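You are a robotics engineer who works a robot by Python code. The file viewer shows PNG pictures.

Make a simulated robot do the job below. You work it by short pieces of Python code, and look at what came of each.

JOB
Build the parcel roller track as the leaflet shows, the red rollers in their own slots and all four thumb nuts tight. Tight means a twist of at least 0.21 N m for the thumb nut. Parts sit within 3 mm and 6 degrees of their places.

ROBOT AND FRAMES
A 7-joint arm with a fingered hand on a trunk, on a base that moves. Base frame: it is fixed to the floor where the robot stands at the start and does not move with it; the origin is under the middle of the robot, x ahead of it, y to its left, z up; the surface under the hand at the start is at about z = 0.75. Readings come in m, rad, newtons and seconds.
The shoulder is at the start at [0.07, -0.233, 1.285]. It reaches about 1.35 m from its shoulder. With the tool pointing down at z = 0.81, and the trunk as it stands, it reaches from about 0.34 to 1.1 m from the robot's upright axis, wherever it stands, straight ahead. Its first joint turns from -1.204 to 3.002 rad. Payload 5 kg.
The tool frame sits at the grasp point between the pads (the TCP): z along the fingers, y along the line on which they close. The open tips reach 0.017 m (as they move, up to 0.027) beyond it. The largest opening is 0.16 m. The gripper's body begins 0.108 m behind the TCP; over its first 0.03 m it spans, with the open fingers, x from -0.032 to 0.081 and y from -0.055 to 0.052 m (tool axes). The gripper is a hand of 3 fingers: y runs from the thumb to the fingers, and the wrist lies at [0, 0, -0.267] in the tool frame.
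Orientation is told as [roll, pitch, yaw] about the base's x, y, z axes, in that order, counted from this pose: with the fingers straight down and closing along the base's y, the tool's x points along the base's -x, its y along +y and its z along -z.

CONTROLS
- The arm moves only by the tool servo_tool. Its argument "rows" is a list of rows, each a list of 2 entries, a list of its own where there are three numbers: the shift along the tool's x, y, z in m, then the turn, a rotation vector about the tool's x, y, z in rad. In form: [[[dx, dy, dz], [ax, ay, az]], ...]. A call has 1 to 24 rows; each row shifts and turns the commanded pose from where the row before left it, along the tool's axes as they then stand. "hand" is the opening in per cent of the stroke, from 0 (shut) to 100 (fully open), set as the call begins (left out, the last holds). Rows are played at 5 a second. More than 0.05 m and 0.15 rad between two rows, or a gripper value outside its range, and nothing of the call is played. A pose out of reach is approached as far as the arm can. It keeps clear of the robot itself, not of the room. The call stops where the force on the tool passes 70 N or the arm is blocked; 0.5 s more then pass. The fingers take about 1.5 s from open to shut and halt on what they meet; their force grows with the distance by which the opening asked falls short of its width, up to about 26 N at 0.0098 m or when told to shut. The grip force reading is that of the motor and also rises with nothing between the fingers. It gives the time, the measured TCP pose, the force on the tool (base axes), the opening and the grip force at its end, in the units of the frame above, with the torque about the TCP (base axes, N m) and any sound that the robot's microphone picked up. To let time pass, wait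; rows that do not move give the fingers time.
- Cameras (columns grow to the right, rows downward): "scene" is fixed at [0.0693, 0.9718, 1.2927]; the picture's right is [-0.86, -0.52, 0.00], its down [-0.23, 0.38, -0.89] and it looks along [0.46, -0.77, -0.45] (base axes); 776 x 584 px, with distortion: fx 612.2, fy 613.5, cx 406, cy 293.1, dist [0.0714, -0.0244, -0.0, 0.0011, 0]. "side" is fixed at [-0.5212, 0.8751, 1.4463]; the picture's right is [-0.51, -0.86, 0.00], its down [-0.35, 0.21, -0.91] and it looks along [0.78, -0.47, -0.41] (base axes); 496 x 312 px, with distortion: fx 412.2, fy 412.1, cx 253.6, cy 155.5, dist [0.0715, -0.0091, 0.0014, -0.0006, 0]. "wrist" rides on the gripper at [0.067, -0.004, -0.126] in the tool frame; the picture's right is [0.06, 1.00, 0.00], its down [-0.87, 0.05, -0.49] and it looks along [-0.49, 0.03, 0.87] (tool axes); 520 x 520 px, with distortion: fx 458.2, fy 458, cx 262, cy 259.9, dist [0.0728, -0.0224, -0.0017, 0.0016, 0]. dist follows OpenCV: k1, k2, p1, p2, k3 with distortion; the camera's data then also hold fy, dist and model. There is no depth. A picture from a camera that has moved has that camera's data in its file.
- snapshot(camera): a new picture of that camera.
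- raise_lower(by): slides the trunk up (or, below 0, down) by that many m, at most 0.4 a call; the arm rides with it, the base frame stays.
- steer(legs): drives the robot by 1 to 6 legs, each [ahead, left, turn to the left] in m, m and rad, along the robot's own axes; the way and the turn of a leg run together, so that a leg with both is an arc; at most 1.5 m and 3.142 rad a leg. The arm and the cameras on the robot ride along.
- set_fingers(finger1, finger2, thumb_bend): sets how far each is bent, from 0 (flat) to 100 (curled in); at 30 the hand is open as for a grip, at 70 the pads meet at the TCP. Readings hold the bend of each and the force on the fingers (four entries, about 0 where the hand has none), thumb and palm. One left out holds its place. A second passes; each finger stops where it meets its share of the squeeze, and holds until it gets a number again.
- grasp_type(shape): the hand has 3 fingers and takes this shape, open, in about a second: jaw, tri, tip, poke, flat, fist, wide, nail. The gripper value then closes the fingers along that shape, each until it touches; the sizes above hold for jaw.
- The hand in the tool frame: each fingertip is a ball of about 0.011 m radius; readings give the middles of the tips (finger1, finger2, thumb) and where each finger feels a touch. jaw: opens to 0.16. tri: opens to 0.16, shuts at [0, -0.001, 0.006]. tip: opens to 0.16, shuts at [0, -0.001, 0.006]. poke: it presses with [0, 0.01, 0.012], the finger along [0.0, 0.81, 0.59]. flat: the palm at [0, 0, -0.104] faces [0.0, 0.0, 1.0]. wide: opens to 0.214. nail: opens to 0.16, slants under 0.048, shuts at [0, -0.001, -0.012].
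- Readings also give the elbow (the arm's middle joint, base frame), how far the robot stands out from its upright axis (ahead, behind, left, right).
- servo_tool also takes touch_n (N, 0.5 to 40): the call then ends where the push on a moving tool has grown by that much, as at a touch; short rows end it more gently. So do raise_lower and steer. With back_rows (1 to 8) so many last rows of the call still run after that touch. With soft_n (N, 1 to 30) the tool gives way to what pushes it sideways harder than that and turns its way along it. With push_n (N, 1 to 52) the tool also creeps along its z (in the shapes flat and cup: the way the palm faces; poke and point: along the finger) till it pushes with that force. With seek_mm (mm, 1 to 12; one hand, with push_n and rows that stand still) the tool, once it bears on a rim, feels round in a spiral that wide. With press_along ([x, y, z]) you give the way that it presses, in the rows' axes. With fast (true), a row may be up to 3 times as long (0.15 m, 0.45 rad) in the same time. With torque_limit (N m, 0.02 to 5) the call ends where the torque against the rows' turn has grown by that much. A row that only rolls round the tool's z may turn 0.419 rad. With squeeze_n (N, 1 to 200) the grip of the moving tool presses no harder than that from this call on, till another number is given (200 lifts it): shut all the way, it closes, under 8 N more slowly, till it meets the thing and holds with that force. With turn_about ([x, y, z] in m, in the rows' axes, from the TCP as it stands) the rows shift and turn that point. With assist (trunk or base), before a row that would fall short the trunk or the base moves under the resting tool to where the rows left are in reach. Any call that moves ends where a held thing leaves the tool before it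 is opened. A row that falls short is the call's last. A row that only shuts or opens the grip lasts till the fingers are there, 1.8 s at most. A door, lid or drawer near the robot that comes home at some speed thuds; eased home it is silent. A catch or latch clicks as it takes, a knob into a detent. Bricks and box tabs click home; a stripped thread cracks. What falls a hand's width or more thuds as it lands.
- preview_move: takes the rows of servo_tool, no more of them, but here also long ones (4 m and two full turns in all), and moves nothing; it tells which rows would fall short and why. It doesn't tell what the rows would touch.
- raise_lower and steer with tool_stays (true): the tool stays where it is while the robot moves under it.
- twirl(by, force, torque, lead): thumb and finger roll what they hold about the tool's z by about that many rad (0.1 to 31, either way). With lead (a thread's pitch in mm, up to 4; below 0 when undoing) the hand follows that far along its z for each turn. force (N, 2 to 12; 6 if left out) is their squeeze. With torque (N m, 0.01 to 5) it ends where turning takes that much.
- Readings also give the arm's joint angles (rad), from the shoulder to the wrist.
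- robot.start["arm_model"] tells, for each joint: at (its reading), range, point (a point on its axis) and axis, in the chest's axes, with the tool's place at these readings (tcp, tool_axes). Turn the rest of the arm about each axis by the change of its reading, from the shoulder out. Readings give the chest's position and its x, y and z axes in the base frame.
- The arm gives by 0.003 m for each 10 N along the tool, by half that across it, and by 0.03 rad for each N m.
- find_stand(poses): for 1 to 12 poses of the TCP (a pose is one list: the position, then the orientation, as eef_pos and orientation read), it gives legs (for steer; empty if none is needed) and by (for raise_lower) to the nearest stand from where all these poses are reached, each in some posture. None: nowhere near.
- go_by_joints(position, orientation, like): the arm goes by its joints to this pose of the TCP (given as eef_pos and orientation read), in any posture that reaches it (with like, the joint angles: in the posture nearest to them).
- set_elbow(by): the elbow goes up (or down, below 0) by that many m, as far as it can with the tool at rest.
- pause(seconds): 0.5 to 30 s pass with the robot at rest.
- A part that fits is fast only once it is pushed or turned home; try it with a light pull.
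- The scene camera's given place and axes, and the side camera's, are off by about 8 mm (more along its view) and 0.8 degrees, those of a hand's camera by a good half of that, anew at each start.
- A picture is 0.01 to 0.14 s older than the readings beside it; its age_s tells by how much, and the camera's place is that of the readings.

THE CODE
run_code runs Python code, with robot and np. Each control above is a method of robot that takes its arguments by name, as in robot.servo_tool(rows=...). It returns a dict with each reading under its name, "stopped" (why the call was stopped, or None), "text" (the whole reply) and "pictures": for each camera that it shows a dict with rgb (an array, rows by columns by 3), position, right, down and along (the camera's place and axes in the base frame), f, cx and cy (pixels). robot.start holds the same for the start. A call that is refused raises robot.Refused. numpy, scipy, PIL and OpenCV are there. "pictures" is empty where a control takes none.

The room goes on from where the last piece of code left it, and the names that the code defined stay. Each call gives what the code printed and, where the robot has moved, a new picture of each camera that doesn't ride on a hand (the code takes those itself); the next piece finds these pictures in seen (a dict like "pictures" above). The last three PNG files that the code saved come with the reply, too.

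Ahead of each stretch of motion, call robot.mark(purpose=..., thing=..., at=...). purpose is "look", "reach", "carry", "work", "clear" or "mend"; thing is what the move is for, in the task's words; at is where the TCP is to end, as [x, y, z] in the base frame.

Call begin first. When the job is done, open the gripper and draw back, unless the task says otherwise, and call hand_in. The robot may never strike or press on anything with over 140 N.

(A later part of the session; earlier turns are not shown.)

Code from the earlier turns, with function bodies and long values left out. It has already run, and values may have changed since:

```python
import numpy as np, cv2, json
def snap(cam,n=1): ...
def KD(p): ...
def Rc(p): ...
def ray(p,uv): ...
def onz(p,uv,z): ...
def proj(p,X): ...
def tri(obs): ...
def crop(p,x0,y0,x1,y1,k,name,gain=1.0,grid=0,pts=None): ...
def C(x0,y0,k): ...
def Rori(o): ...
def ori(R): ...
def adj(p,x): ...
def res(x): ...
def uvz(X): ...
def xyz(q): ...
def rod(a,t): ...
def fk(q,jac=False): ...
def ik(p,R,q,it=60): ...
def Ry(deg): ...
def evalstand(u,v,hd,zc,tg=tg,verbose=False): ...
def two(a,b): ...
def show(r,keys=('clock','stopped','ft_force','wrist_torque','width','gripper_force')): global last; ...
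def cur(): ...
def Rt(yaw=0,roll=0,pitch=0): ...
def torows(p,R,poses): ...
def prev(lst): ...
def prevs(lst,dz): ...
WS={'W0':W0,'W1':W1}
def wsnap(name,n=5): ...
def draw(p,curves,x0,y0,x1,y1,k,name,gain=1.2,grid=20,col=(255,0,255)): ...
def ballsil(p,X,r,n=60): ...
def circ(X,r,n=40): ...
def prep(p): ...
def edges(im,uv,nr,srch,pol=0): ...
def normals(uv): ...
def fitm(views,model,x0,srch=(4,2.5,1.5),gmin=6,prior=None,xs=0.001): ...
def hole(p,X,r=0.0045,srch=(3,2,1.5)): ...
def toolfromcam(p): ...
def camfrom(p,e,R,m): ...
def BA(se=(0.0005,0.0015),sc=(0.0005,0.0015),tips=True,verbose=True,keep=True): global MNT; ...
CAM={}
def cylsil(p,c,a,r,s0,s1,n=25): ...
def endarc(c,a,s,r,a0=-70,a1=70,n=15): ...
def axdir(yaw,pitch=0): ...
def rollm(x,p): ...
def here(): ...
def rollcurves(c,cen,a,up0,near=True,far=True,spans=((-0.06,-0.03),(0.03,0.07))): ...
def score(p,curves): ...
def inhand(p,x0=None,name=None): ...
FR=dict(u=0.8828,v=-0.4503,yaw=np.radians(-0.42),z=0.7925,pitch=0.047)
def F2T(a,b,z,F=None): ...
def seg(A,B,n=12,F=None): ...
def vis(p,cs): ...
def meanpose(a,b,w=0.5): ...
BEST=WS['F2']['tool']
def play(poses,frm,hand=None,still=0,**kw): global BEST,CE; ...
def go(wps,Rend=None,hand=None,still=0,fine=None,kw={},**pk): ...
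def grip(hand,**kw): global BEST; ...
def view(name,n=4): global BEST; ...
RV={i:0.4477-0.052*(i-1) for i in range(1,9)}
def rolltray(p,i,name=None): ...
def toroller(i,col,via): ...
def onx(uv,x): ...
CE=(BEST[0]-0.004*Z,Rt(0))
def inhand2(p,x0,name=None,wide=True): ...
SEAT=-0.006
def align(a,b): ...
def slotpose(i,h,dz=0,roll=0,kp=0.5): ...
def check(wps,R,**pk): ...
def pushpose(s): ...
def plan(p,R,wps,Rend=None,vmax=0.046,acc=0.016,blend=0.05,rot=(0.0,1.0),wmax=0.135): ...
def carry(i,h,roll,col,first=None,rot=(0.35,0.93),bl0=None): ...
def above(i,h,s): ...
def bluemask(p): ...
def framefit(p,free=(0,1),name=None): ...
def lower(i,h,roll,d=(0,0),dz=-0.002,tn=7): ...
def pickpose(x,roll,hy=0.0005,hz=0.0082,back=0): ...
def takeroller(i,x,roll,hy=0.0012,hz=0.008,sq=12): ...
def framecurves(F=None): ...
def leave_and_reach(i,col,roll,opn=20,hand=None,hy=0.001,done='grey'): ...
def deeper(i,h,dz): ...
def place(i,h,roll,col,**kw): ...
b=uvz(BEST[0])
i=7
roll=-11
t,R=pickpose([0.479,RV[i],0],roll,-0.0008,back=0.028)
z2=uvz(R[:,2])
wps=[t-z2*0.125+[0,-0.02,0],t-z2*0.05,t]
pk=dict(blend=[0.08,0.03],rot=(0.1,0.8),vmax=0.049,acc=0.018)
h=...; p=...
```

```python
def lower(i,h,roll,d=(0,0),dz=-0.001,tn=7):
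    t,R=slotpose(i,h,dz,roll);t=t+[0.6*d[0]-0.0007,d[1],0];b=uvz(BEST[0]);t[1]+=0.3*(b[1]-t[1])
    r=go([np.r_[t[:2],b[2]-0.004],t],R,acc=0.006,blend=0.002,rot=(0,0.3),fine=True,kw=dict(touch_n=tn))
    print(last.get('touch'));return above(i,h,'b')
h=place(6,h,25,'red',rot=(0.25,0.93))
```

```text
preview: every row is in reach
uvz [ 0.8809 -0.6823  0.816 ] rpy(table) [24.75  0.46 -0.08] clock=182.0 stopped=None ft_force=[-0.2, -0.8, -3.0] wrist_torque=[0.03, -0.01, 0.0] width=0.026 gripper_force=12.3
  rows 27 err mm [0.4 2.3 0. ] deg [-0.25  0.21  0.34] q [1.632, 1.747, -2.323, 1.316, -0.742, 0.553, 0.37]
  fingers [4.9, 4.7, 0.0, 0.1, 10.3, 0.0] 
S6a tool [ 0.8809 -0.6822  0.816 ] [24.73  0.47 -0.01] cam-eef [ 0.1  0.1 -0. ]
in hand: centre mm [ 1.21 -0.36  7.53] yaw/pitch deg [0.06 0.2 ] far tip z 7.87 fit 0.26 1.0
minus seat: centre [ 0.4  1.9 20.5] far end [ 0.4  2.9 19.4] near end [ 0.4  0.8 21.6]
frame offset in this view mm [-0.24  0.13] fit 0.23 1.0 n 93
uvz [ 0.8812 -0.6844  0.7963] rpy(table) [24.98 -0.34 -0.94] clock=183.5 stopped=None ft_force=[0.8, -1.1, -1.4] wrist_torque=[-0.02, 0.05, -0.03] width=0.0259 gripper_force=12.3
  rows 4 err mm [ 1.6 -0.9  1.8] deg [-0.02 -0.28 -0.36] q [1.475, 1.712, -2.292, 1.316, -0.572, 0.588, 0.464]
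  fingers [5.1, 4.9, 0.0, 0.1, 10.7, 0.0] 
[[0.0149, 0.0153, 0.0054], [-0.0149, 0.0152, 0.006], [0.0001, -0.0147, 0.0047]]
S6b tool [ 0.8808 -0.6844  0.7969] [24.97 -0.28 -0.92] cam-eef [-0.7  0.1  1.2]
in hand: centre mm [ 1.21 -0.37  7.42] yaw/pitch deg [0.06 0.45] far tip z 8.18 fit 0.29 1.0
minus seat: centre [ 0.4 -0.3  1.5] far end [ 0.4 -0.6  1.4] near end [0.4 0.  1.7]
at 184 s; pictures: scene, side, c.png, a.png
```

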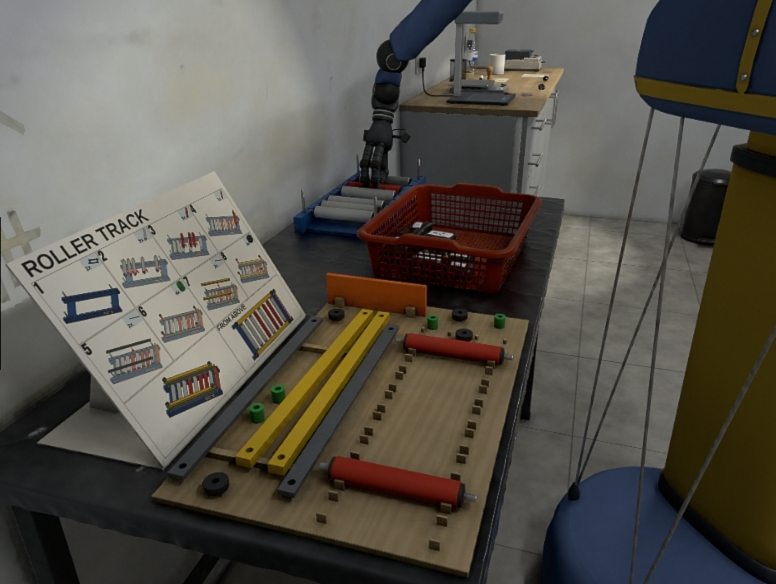

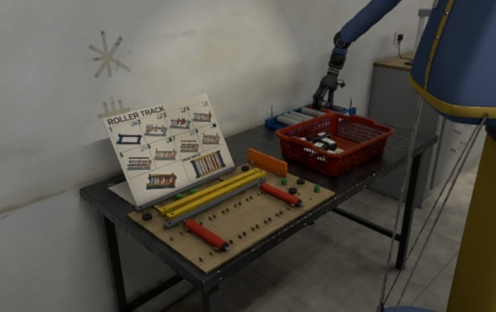

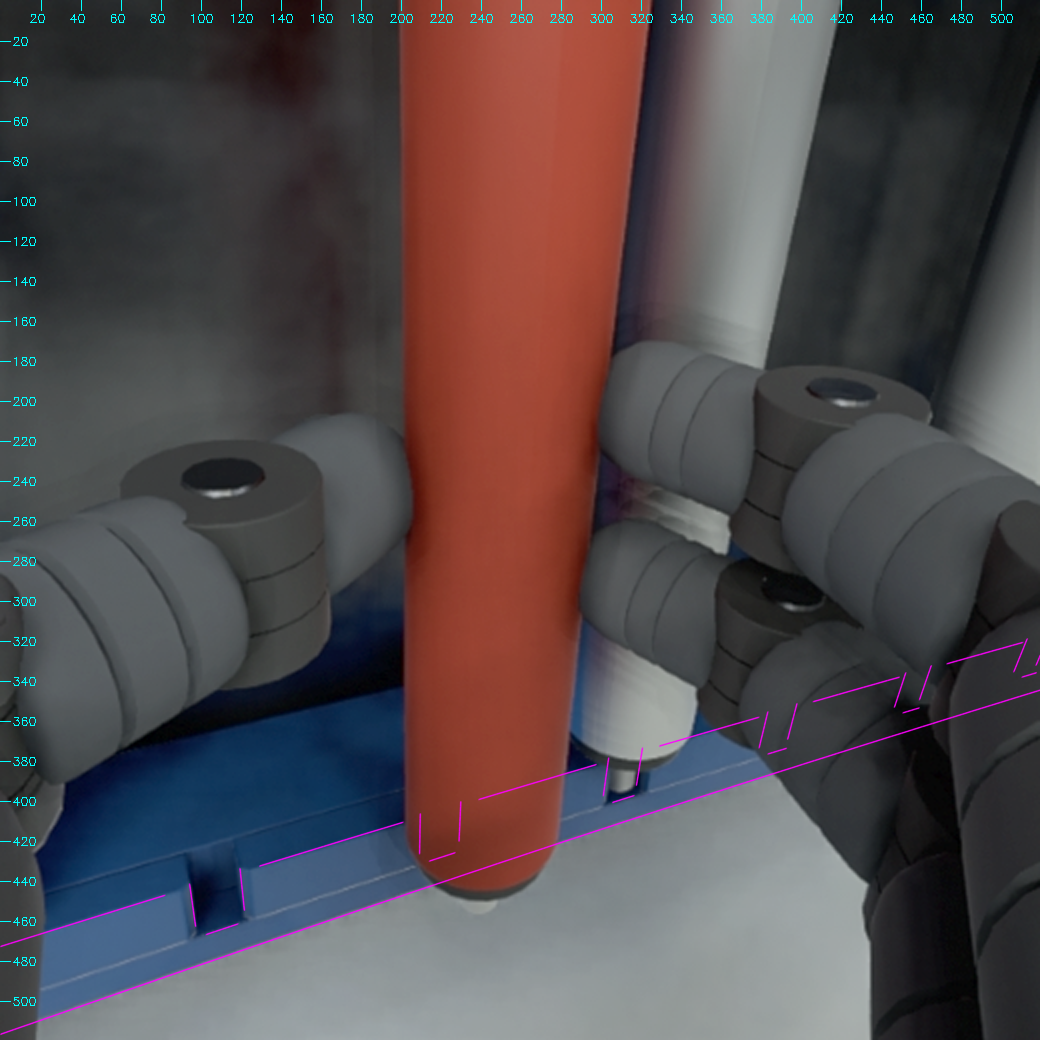

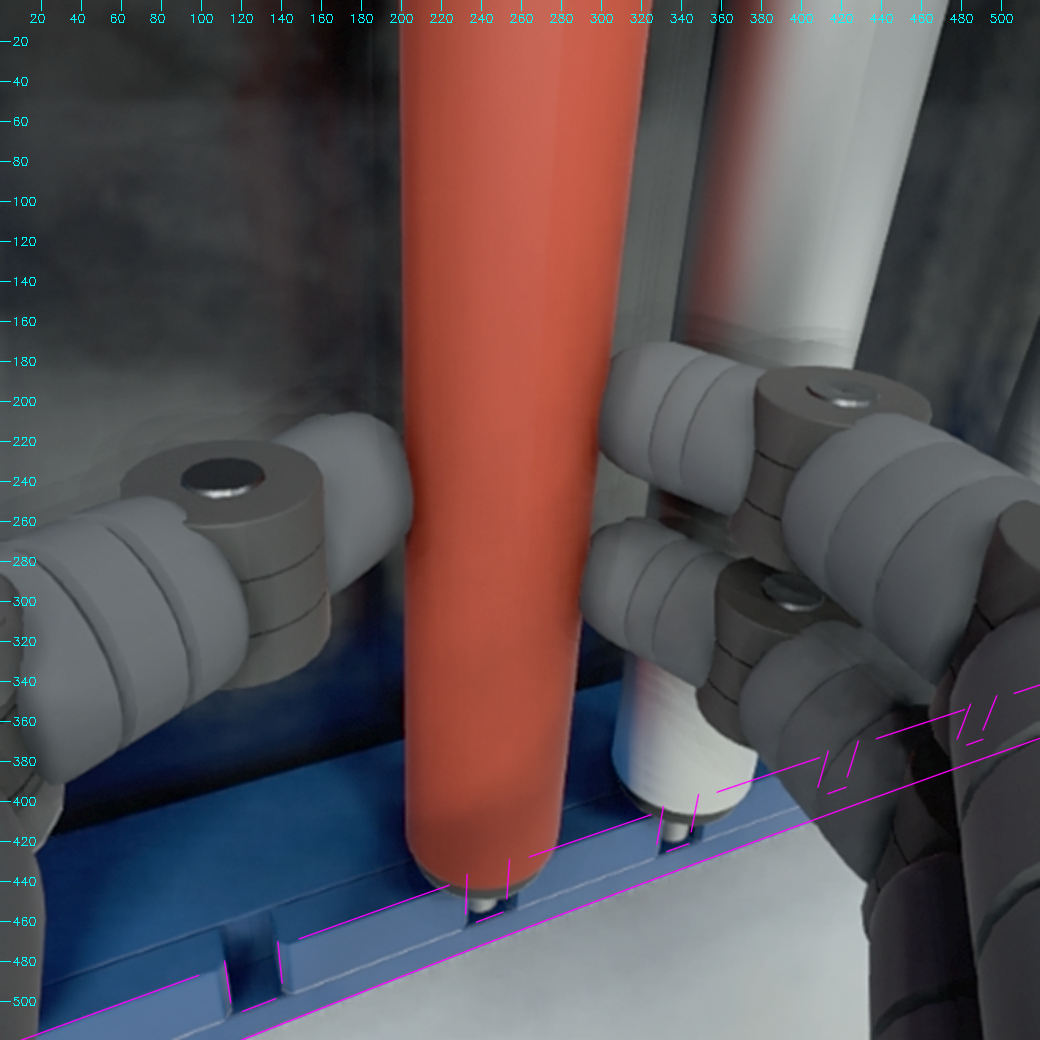

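```python
x=leave_and_reach(8,'red',-2,opn=19.5,hy=-0.0003,done='red')
if x is not None and not last['stopped'] and abs(x[1]-RV[8])<0.003: h=takeroller(8,x,-2,hy=-0.0003,hz=0.0095)
```

```text
uvz [ 0.8806 -0.6845  0.7959] rpy(table) [24.98 -0.34 -0.94] clock=184.3 stopped=None ft_force=[0.4, -0.1, 0.1] wrist_torque=[0.03, -0.01, 0.0] width=0.0289 gripper_force=0.1
  fingers [0.0, 0.0, 0.0, 0.1, 0.1, 0.0] 
  tips [[0.0145, 0.0247, 0.0059], [-0.0153, 0.0247, 0.0065], [0.0, -0.0261, 0.0045]]
preview: every row is in reach
uvz [0.4793 0.0832 0.8104] rpy(table) [-1.89 -0.11  0.15] clock=191.1 stopped=None ft_force=[1.0, -0.3, -0.6] wrist_torque=[-0.06, 0.0, 0.01] width=0.0306 gripper_force=0.0
  rows 25 err mm [ 0.3 -2.   0.7] deg [ 0.11 -0.11  0.15] q [1.41, 0.454, -2.042, 2.026, -1.166, -0.346, 2.224]
  fingers [0.1, 0.0, 0.0, 0.0, 0.1, 0.0] 
R8a tool [0.4795 0.0837 0.8098] [-1.92 -0.02  0.2 ] cam-eef [ 0.5  0.9 -1.1]
roller 8 u,v [0.4791 0.0832] yaw -0.02 fit 0.27 0.99
uvz [0.4785 0.0837 0.7836] rpy(table) [-1.89  0.    0.1 ] clock=192.1 stopped=None ft_force=[0.0, -1.2, -0.3] wrist_torque=[0.0, -0.02, 0.04] width=0.0306 gripper_force=0.0
  rows 4 err mm [-0.6 -0.1  0.6] deg [0.11 0.   0.12] q [1.372, 0.447, -2.051, 1.988, -1.141, -0.372, 2.192]
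  fingers [0.0, 0.1, 0.0, 0.0, 0.0, 0.0] 
uvz [0.4785 0.0834 0.7835] rpy(table) [-1.89  0.    0.1 ] clock=193.0 stopped=None ft_force=[0.4, -1.1, 0.1] wrist_torque=[-0.03, 0.0, 0.01] width=0.025 gripper_force=12.0
  fingers [4.4, 4.5, 0.0, 0.0, 10.1, 0.0] 
  tips [[0.0149, 0.0232, 0.006], [-0.0144, 0.023, 0.0065], [0.0007, -0.0239, 0.0045]]
R8b tool [0.4778 0.0829 0.7832] [-1.91 -0.01  0.11] cam-eef [-1.3 -1.  -0.5]
expected [-1.3  0.6  9.7] [[0.0146, 0.0145, 0.0069], [-0.0144, 0.0143, 0.008], [-0.0001, -0.0153, 0.0072]]
in hand: centre mm [-1.26 -0.45 10.6 ] yaw/pitch deg [-0.24 -0.53] far tip z 9.71 fit 0.18 1.0
at 193 s; pictures: scene, side, b.png, a.png
```

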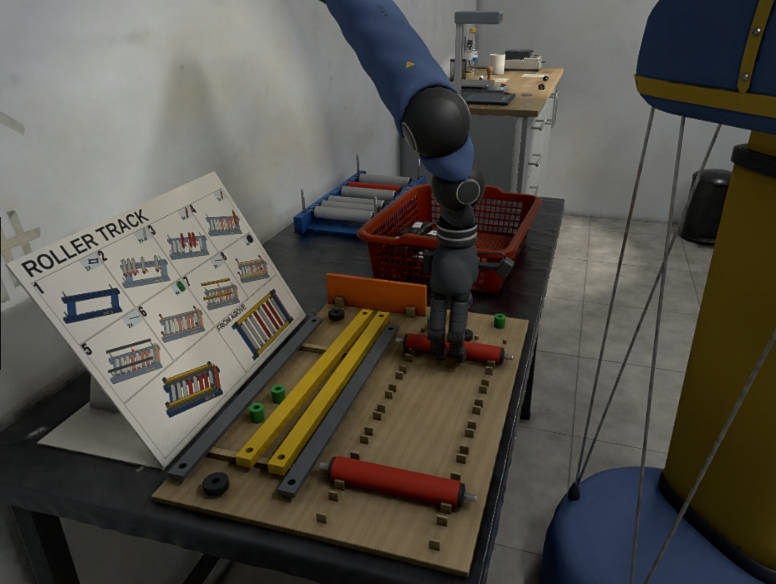

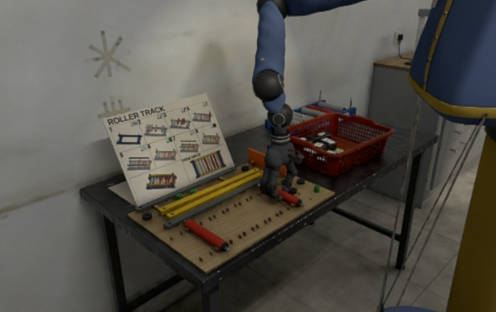

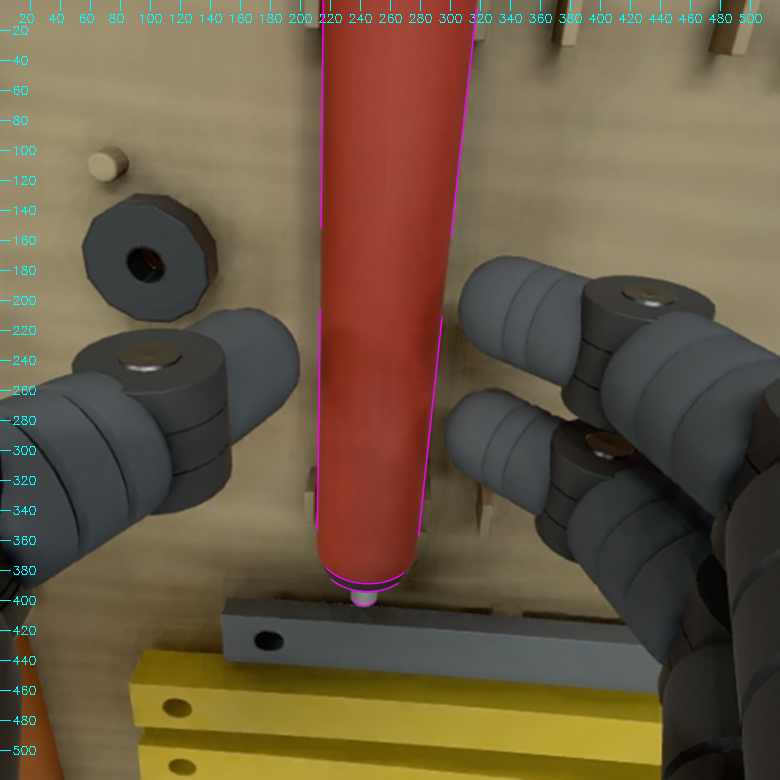

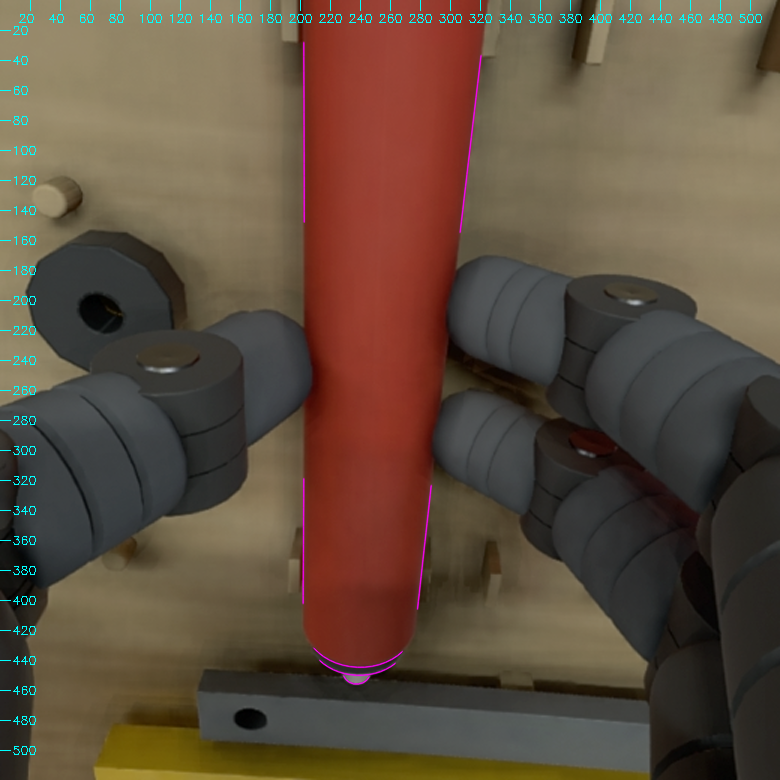

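```python
h=inhand2(WS['R8b'],np.r_[-0.0005,h[1:]])
h=carry(7,h,-1.5,'red');d=framefit(CAM['S7a']) if not last['stopped'] else None
```

```text
in hand: centre mm [-0.5  -0.44 10.34] yaw/pitch deg [-0.25 -0.77] far tip z 9.04 fit 0.1 1.0
preview: every row is in reach
uvz [ 0.875  -0.7233  0.8202] rpy(table) [-1.78  0.34 -0.13] clock=200.1 stopped=None ft_force=[-1.0, -0.5, -3.0] wrist_torque=[-0.04, -0.01, -0.03] width=0.0233 gripper_force=11.6
  rows 27 err mm [-3.5  3.2  1.4] deg [-0.28 -0.05  0.11] q [1.534, 1.73, -2.147, 1.459, -0.977, 0.04, 0.442]
  fingers [4.5, 5.2, 0.1, 0.0, 9.8, 0.0] 
S7a tool [ 0.8754 -0.7238  0.8202] [-1.76  0.38 -0.17] cam-eef [ 0.8 -0.9 -0. ]
in hand: centre mm [-0.5  -0.08 10.05] yaw/pitch deg [-0.42  0.08] far tip z 10.18 fit 0.2 0.96
minus seat: centre [-3.   3.1 21.6] far end [-3.   2.9 20.9] near end [-3.   3.3 22.4]
frame offset in this view mm [-0.42  0.21] fit 0.27 0.97 n 100
at 200 s; pictures: scene, side, a.png
```

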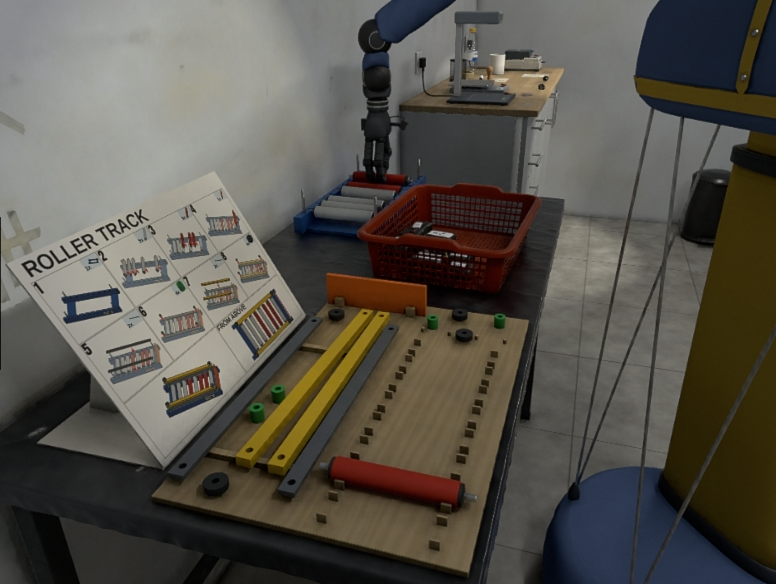

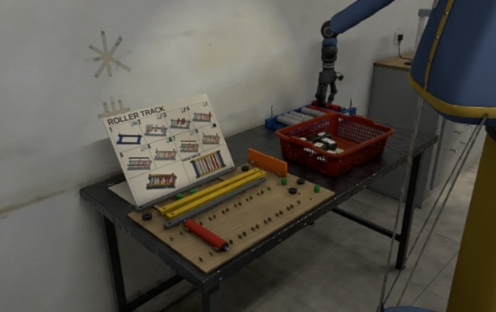

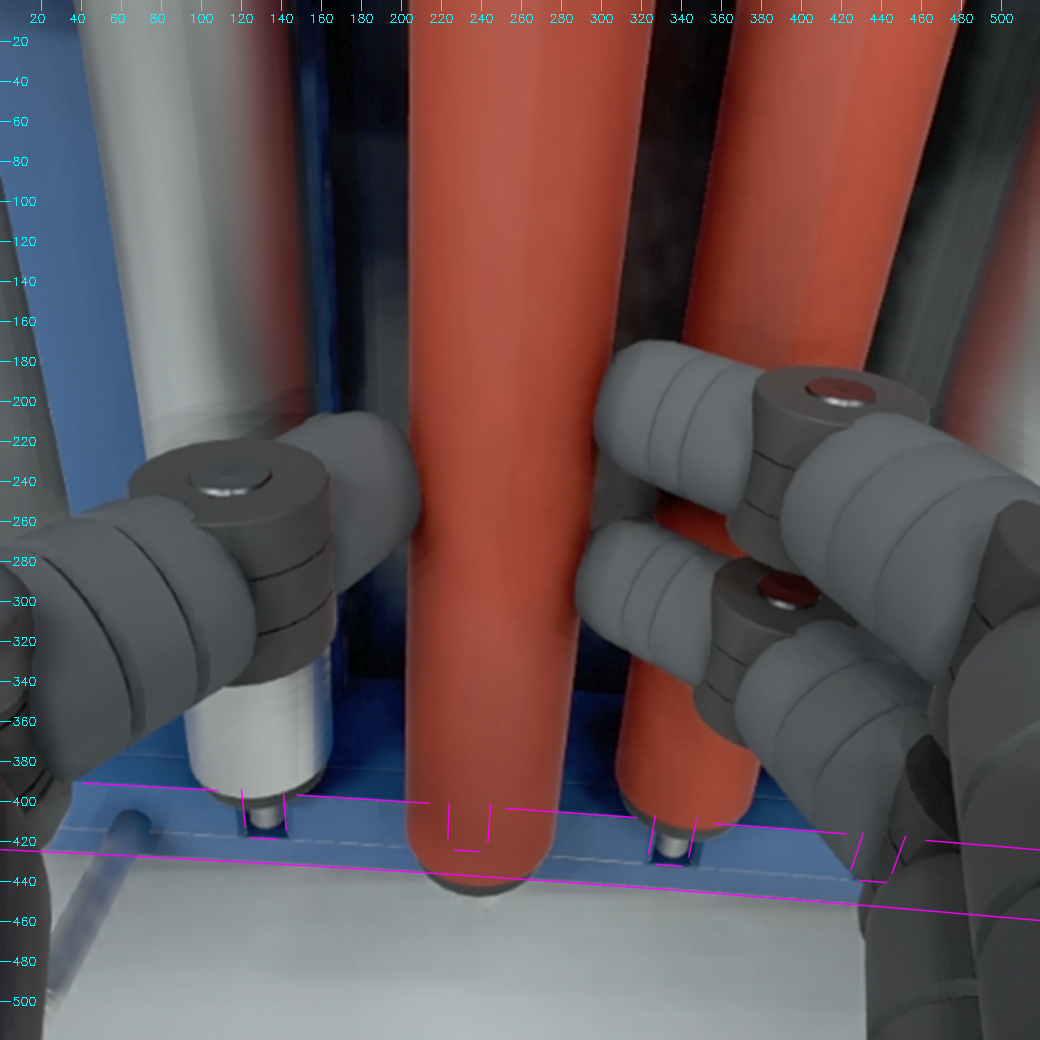

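```python
t,R=slotpose(7,h,0.0128,-1.5);t=t+[0.6*d[0]-0.0008,d[1]+0.0004,0]
r=go([t],R,acc=0.005,fine=True);h=above(7,h,'b');d=framefit(CAM['S7b'])
```

```text
uvz [ 0.877  -0.7272  0.8104] rpy(table) [-1.6   0.11 -0.31] clock=201.0 stopped=None ft_force=[0.3, -0.6, -2.2] wrist_torque=[-0.01, 0.03, 0.02] width=0.0233 gripper_force=11.7
  rows 3 err mm [-0.3 -0.8 -0.9] deg [-0.1   0.14 -0.25] q [1.524, 1.721, -2.166, 1.447, -0.942, 0.051, 0.443]
  fingers [4.4, 5.2, 0.0, 0.1, 9.7, 0.0] 
S7b tool [ 0.8764 -0.7274  0.8106] [-1.61  0.06 -0.26] cam-eef [-1.3 -0.5  0.3]
in hand: centre mm [-0.5  -0.09 10.07] yaw/pitch deg [-0.43  0.05] far tip z 10.15 fit 0.24 0.97
minus seat: centre [-2.  -0.5 12. ] far end [-2.  -0.8 11.9] near end [-2.  -0.1 12.2]
frame offset in this view mm [-0.29 -0.38] fit 0.25 0.99 n 99
at 201 s; pictures: scene, side, a.png
```

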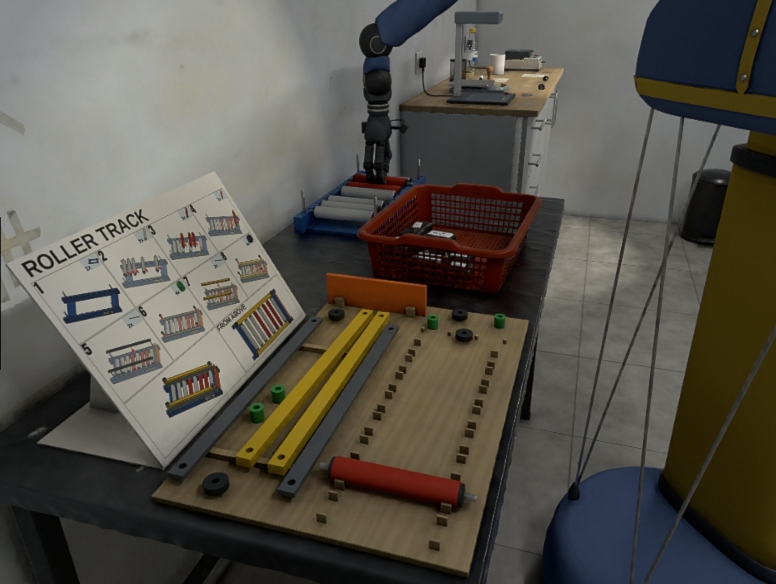

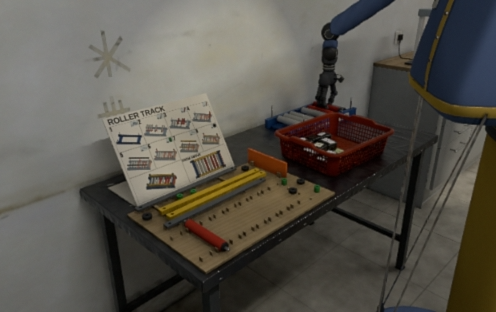

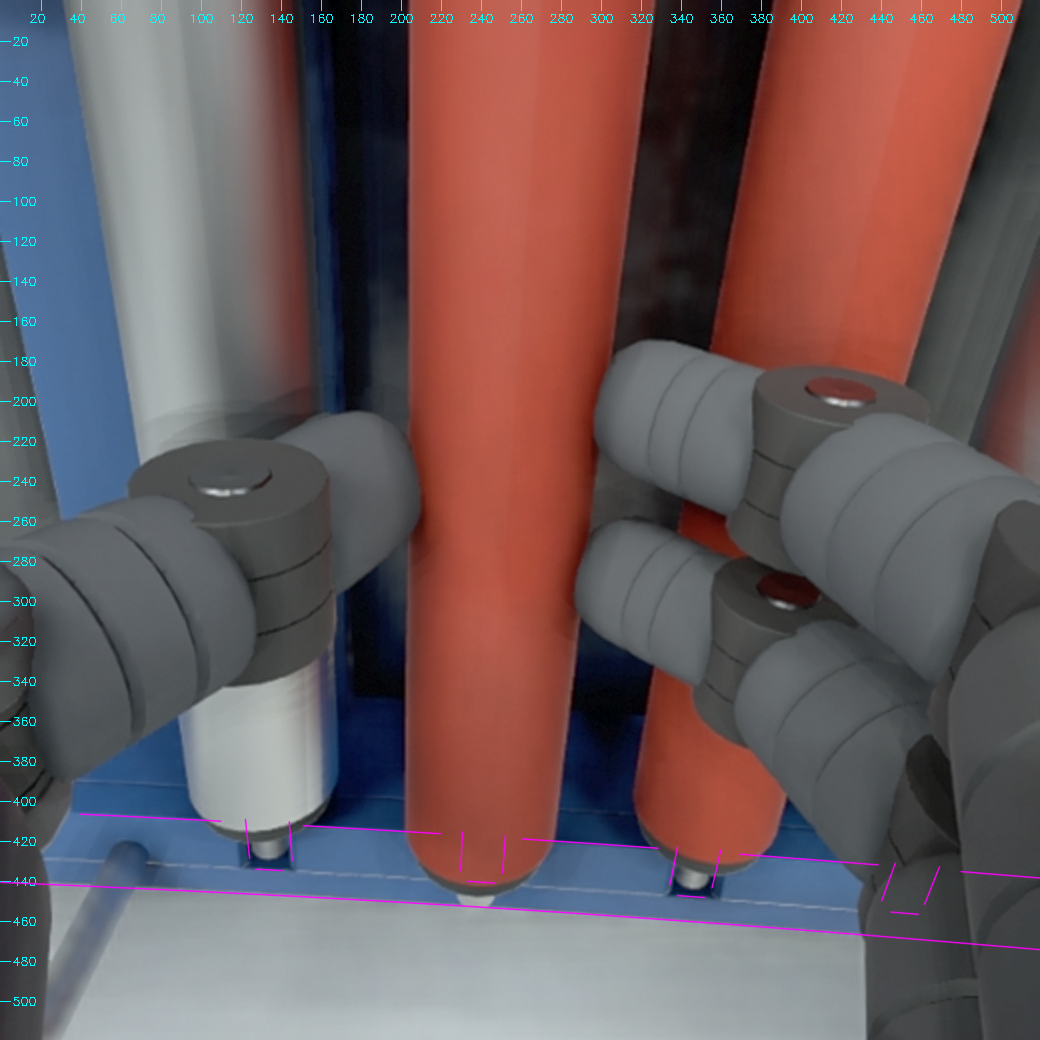

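```python
b=uvz(BEST[0])
r=go([b+[0.0011,0.0002,-0.001],b+[0.0011,0.0002,-0.0055]],None,acc=0.003,blend=0.0005,fine=True);h=above(7,h,'c');d=framefit(CAM['S7c']);print(last['touch'])
```

```text
uvz [ 0.8774 -0.728   0.8083] rpy(table) [-1.55  0.   -0.19] clock=201.8 stopped=None ft_force=[0.5, -1.3, 4.7] wrist_torque=[0.07, -0.01, -0.01] width=0.0233 gripper_force=11.7
  rows 3 err mm [-0.  -0.8  3.2] deg [ 0.07 -0.06  0.07] q [1.477, 1.707, -2.149, 1.436, -0.916, 0.066, 0.45]
  fingers [8.1, 9.8, 0.0, 0.0, 16.3, 0.1] 
S7c tool [ 0.8779 -0.7275  0.8082] [-1.48  0.02 -0.2 ] cam-eef [ 0.9  0.9 -0.1]
in hand: centre mm [-0.5  -0.21 10.09] yaw/pitch deg [-0.48  0.1 ] far tip z 10.25 fit 0.27 1.0
minus seat: centre [-0.5 -0.7  9.7] far end [-0.5 -1.   9.5] near end [-0.5 -0.3  9.8]
frame offset in this view mm [-0.04  0.83] fit 0.26 0.99 n 96
[[0.0144, 0.0211, 0.0068], [-0.0154, 0.0223, 0.0069], [0.0005, -0.0192, 0.0082]]
at 202 s; pictures: scene, side, a.png
```

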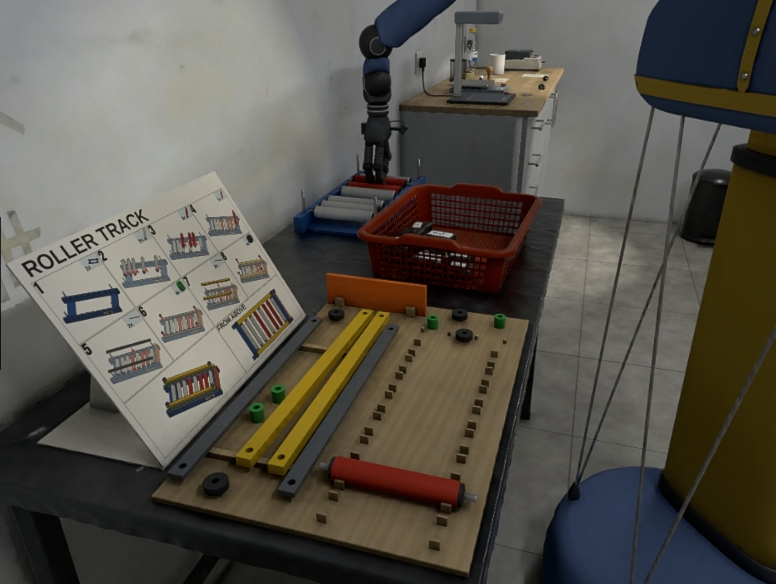

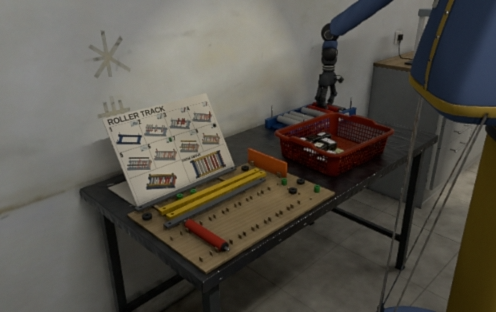

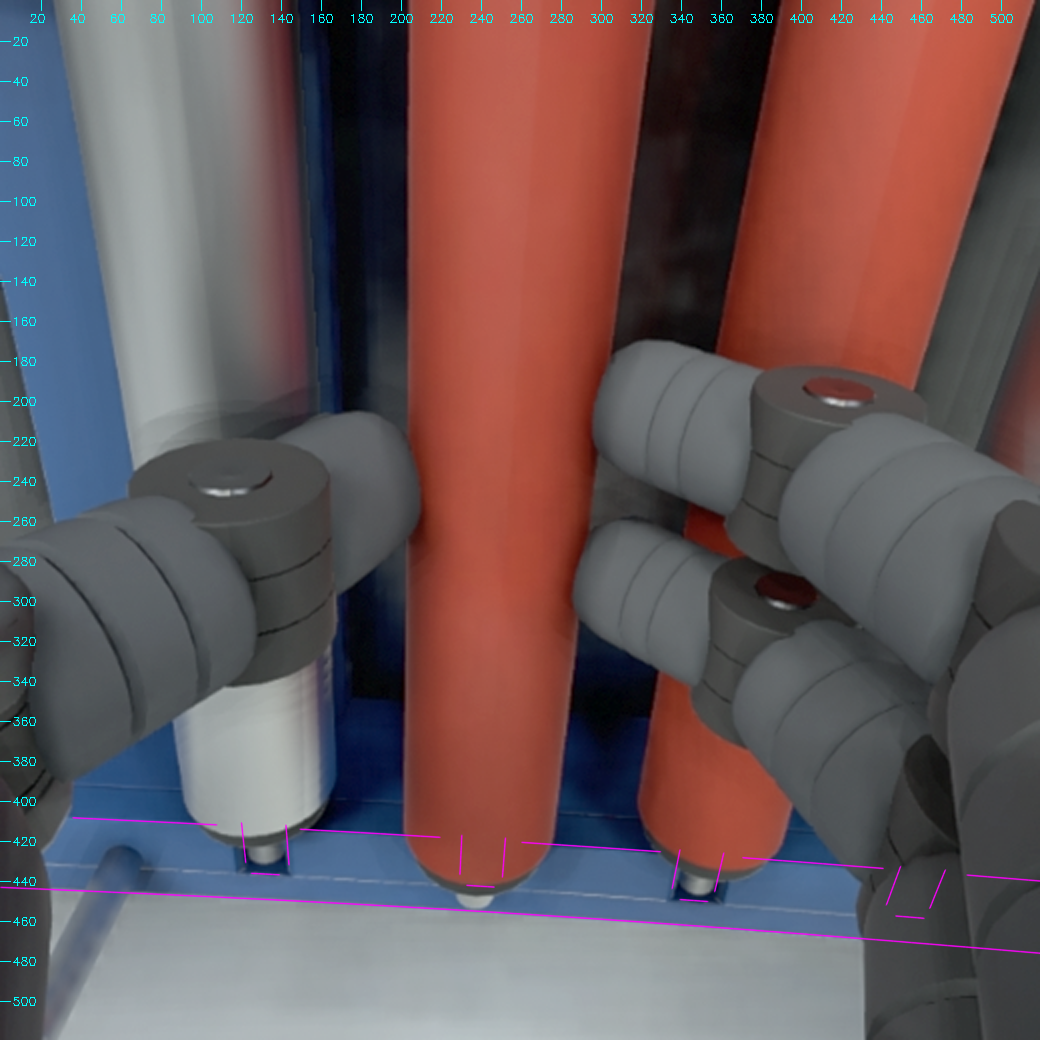

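```python
def letdown(i,dv=0.0007):
    global CE
    b=uvz(BEST[0]);robot.mark(purpose='clear',thing='red roller',at=list(xyz(b+[0,0,0.04])))
    play([(BEST[0]+xyz((0,dv,0.0035)),BEST[1])],BEST,squeeze_n=1.5,hand=0)
    p=view(f'S{i}d');crop(p,0,0,520,520,1.5,'b.png',1.3);print(last.get('touch'),last['fingertips'])
letdown(7)
```

```text
uvz [ 0.8801 -0.7276  0.8092] rpy(table) [-1.38  0.06 -0.13] clock=203.3 stopped=None ft_force=[-0.5, 2.1, -0.3] wrist_torque=[-0.02, 0.01, 0.02] width=0.0241 gripper_force=1.4
  rows 1 err mm [ 2.2 -0.8 -2.5] deg [0.11 0.03 0.07] q [1.477, 1.709, -2.142, 1.436, -0.922, 0.066, 0.447]
  fingers [1.5, 1.7, 0.0, 0.0, 5.4, 0.0] 
S7d tool [ 0.8799 -0.7279  0.8091] [-1.39  0.07 -0.14] cam-eef [-0.3 -0.6 -0.2]
[[0.0143, 0.0182, 0.0077], [-0.0146, 0.0182, 0.0076], [0.0, -0.0239, 0.0081]] [[0.0151, 0.0235, 0.0068], [-0.0159, 0.0246, 0.0068], [0.0, -0.0245, 0.0048]]
at 203 s; pictures: scene, side, b.png
```

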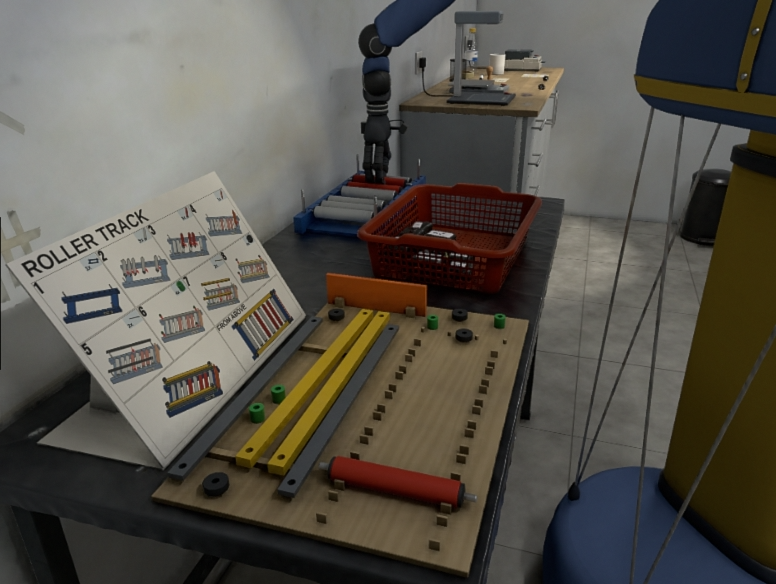

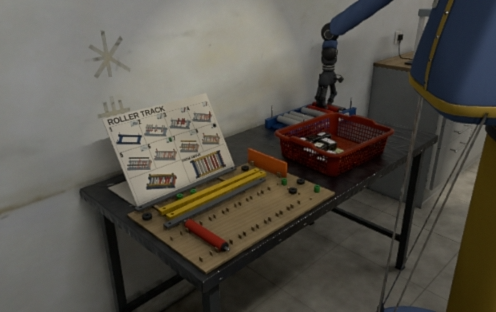

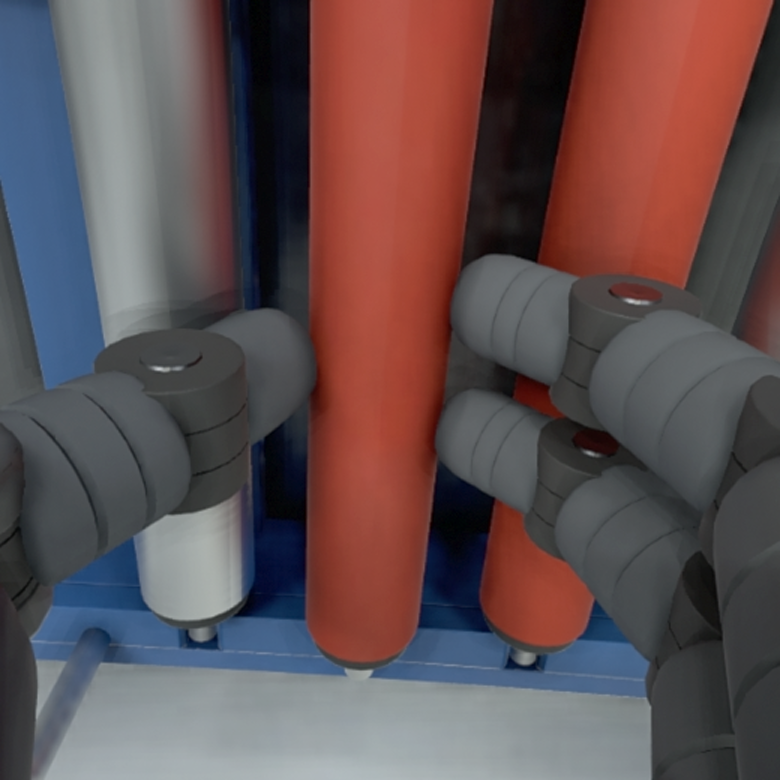

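```python
h=above(7,h,'e');d=framefit(CAM['S7e'])
```

```text
S7e tool [ 0.8799 -0.7279  0.8091] [-1.39  0.07 -0.14] cam-eef [-0.3 -0.6 -0.2]
in hand: centre mm [-0.5   0.42 10.89] yaw/pitch deg [-0.39 -0.07] far tip z 10.78 fit 0.32 0.98
minus seat: centre [ 1.5 -0.5  9.7] far end [ 1.5 -0.6  9.7] near end [ 1.5 -0.4  9.7]
frame offset in this view mm [0.27 0.61] fit 0.35 0.98 n 95
at 203 s; pictures: a.png
```

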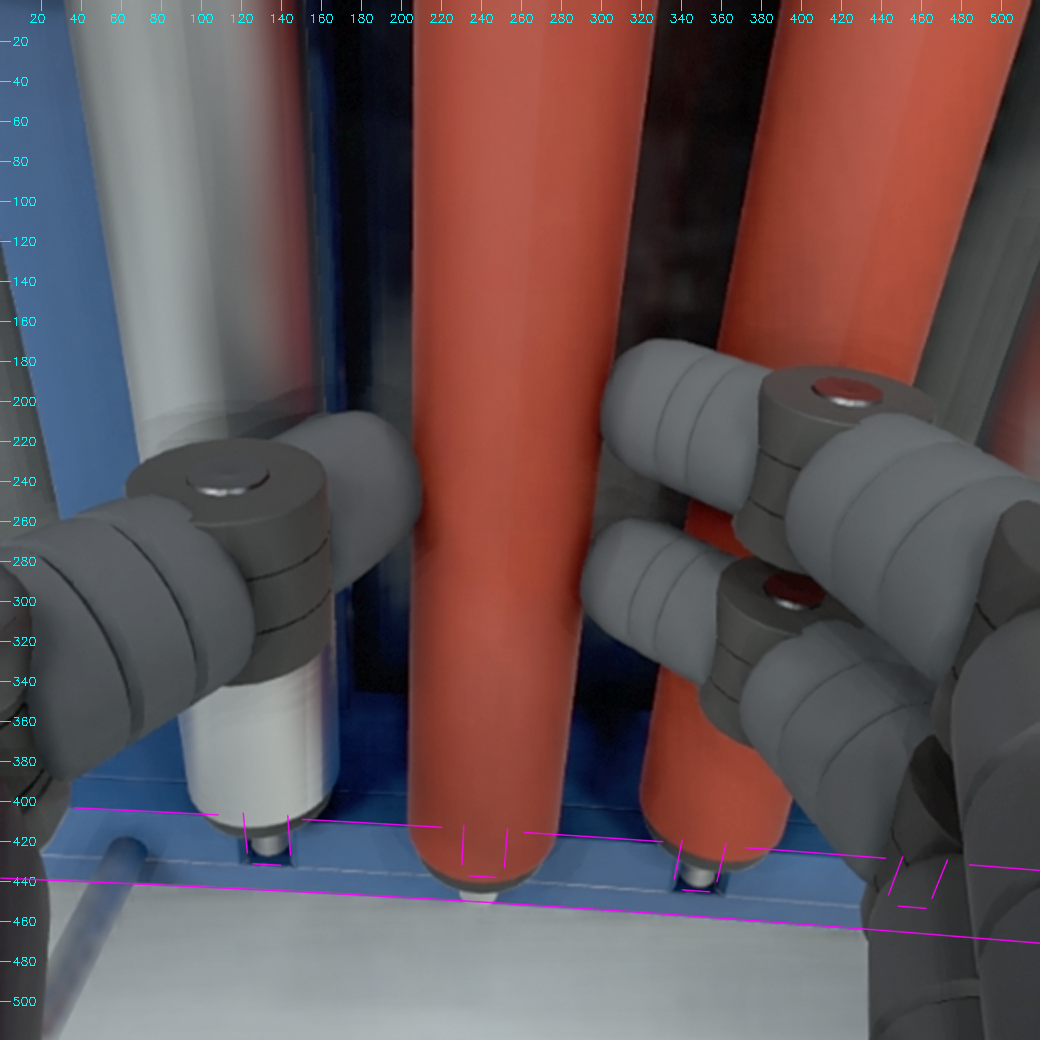

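```python
play([(BEST[0]+xyz((-0.002,0.0003,0.0003)),BEST[1])],BEST)
h=above(7,h,'f');d=framefit(CAM['S7f'])
e,R=BEST;c=uvz(e+R@h[:3])-F2T(0,-6*FR['pitch'],SEAT);print(c[:2]-d)
if -0.0017<c[0]-d[0]<0.0006 and abs(c[1]-d[1])<0.0016:
    play([(BEST[0]+xyz((0,0,0.002)),BEST[1])],BEST,hand=18.5,squeeze_n=12)
    p=view('S7g');draw(p,vis(p,framecurves()),0,0,520,520,2,'b.png',1.4)
```

```text
uvz [ 0.8774 -0.729   0.81  ] rpy(table) [-1.49  0.17 -0.19] clock=203.9 stopped=None ft_force=[0.6, 2.3, -1.1] wrist_torque=[-0.06, -0.01, 0.04] width=0.0246 gripper_force=2.0
  rows 1 err mm [-0.6 -1.4  0.6] deg [-0.1   0.1  -0.05] q [1.477, 1.716, -2.138, 1.445, -0.923, 0.061, 0.449]
  fingers [1.3, 1.3, 0.0, 0.1, 4.4, 0.0] 
S7f tool [ 0.8768 -0.7287  0.8104] [-1.53  0.1  -0.18] cam-eef [-1.2  0.7  0.7]
in hand: centre mm [-0.5   0.44 10.74] yaw/pitch deg [-0.28 -1.11] far tip z 8.85 fit 0.22 0.99
minus seat: centre [-1.6 -1.2 11.1] far end [-1.6 -1.1 12.8] near end [-1.7 -1.3  9.4]
frame offset in this view mm [ 0.62 -0.51] fit 0.23 0.99 n 95
[-0.0023 -0.0007]
at 204 s; pictures: scene, side, a.png
```

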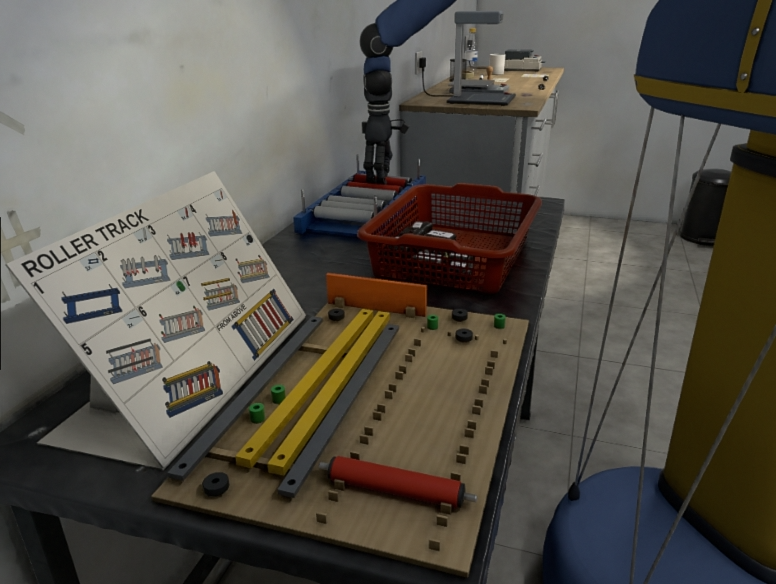

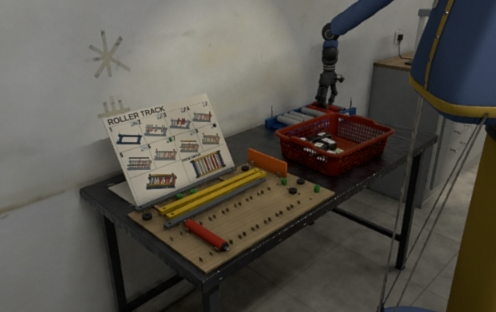

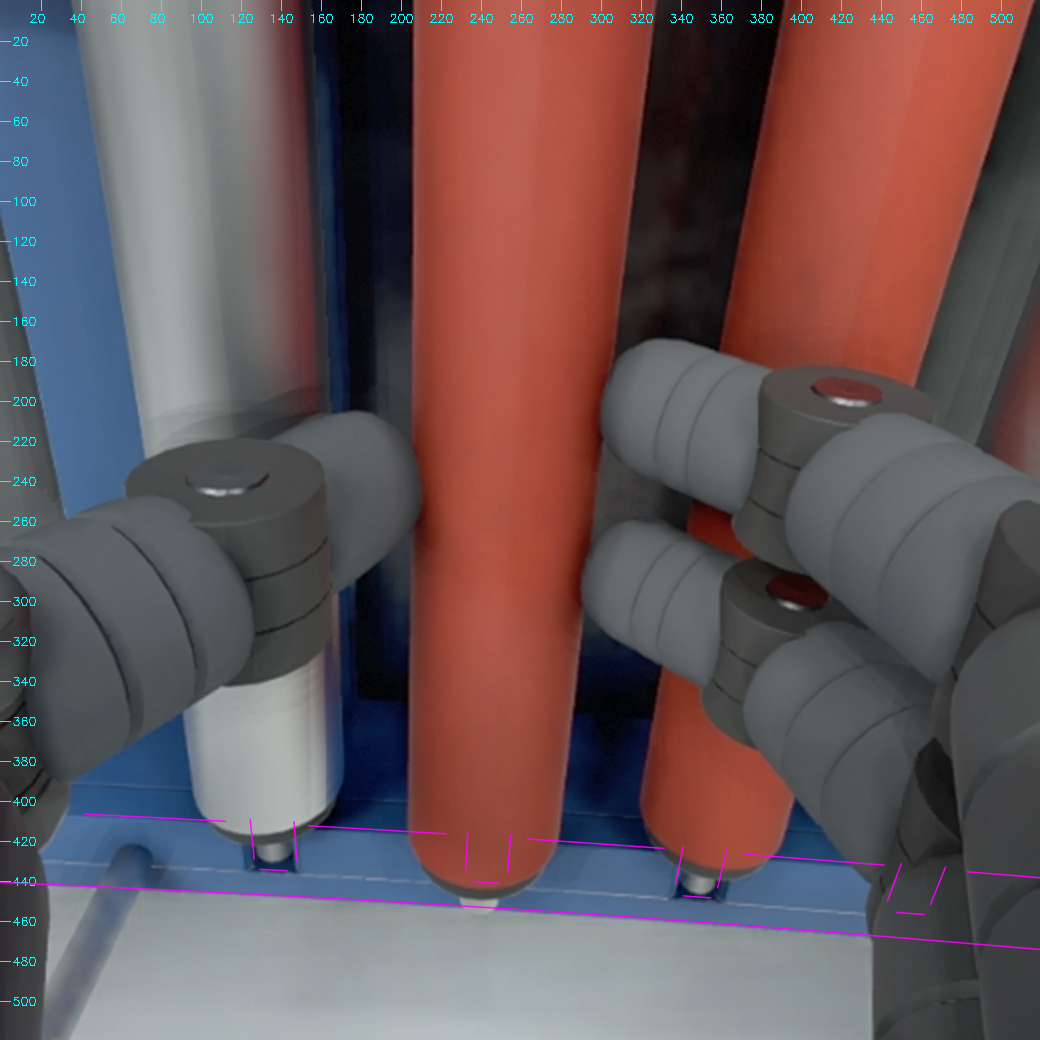

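```python
play([(BEST[0]+xyz((0.0009,0.0004,-0.0005)),BEST[1])],BEST)
h=above(7,h,'f');d=framefit(CAM['S7f'])
e,R=BEST;c=uvz(e+R@h[:3])-F2T(0,-6*FR['pitch'],SEAT);print(c[:2]-d)
if -0.0019<c[0]-0.6*d[0]<0.0009 and abs(c[1]-d[1])<0.0018:
    play([(BEST[0]+xyz((0,0,0.002)),BEST[1])],BEST,hand=18.5,squeeze_n=12)
    p=view('S7g');draw(p,vis(p,framecurves()),0,0,520,520,2,'b.png',1.4)
```

```text
uvz [ 0.8754 -0.7279  0.8095] rpy(table) [-1.49  0.17 -0.19] clock=204.4 stopped=None ft_force=[0.6, 1.4, 0.0] wrist_torque=[0.02, 0.01, 0.01] width=0.0246 gripper_force=1.1
  rows 1 err mm [-2.3  0.4 -0.4] deg [ 0.04  0.07 -0.01] q [1.475, 1.712, -2.14, 1.443, -0.922, 0.063, 0.45]
  fingers [2.1, 2.2, 0.0, 0.1, 5.6, 0.1] 
S7f tool [ 0.8747 -0.7281  0.8097] [-1.48  0.17 -0.19] cam-eef [-1.4 -0.4  0.3]
in hand: centre mm [-0.5   0.28 10.89] yaw/pitch deg [ 0.1  -0.71] far tip z 9.69 fit 0.25 1.0
minus seat: centre [-3.7 -0.8 10.3] far end [-3.7 -0.1 11.2] near end [-3.7 -1.5  9.4]
frame offset in this view mm [-1.18 -0.65] fit 0.25 0.96 n 103
[-0.0025 -0.0001]
at 204 s; pictures: scene, side, a.png
```

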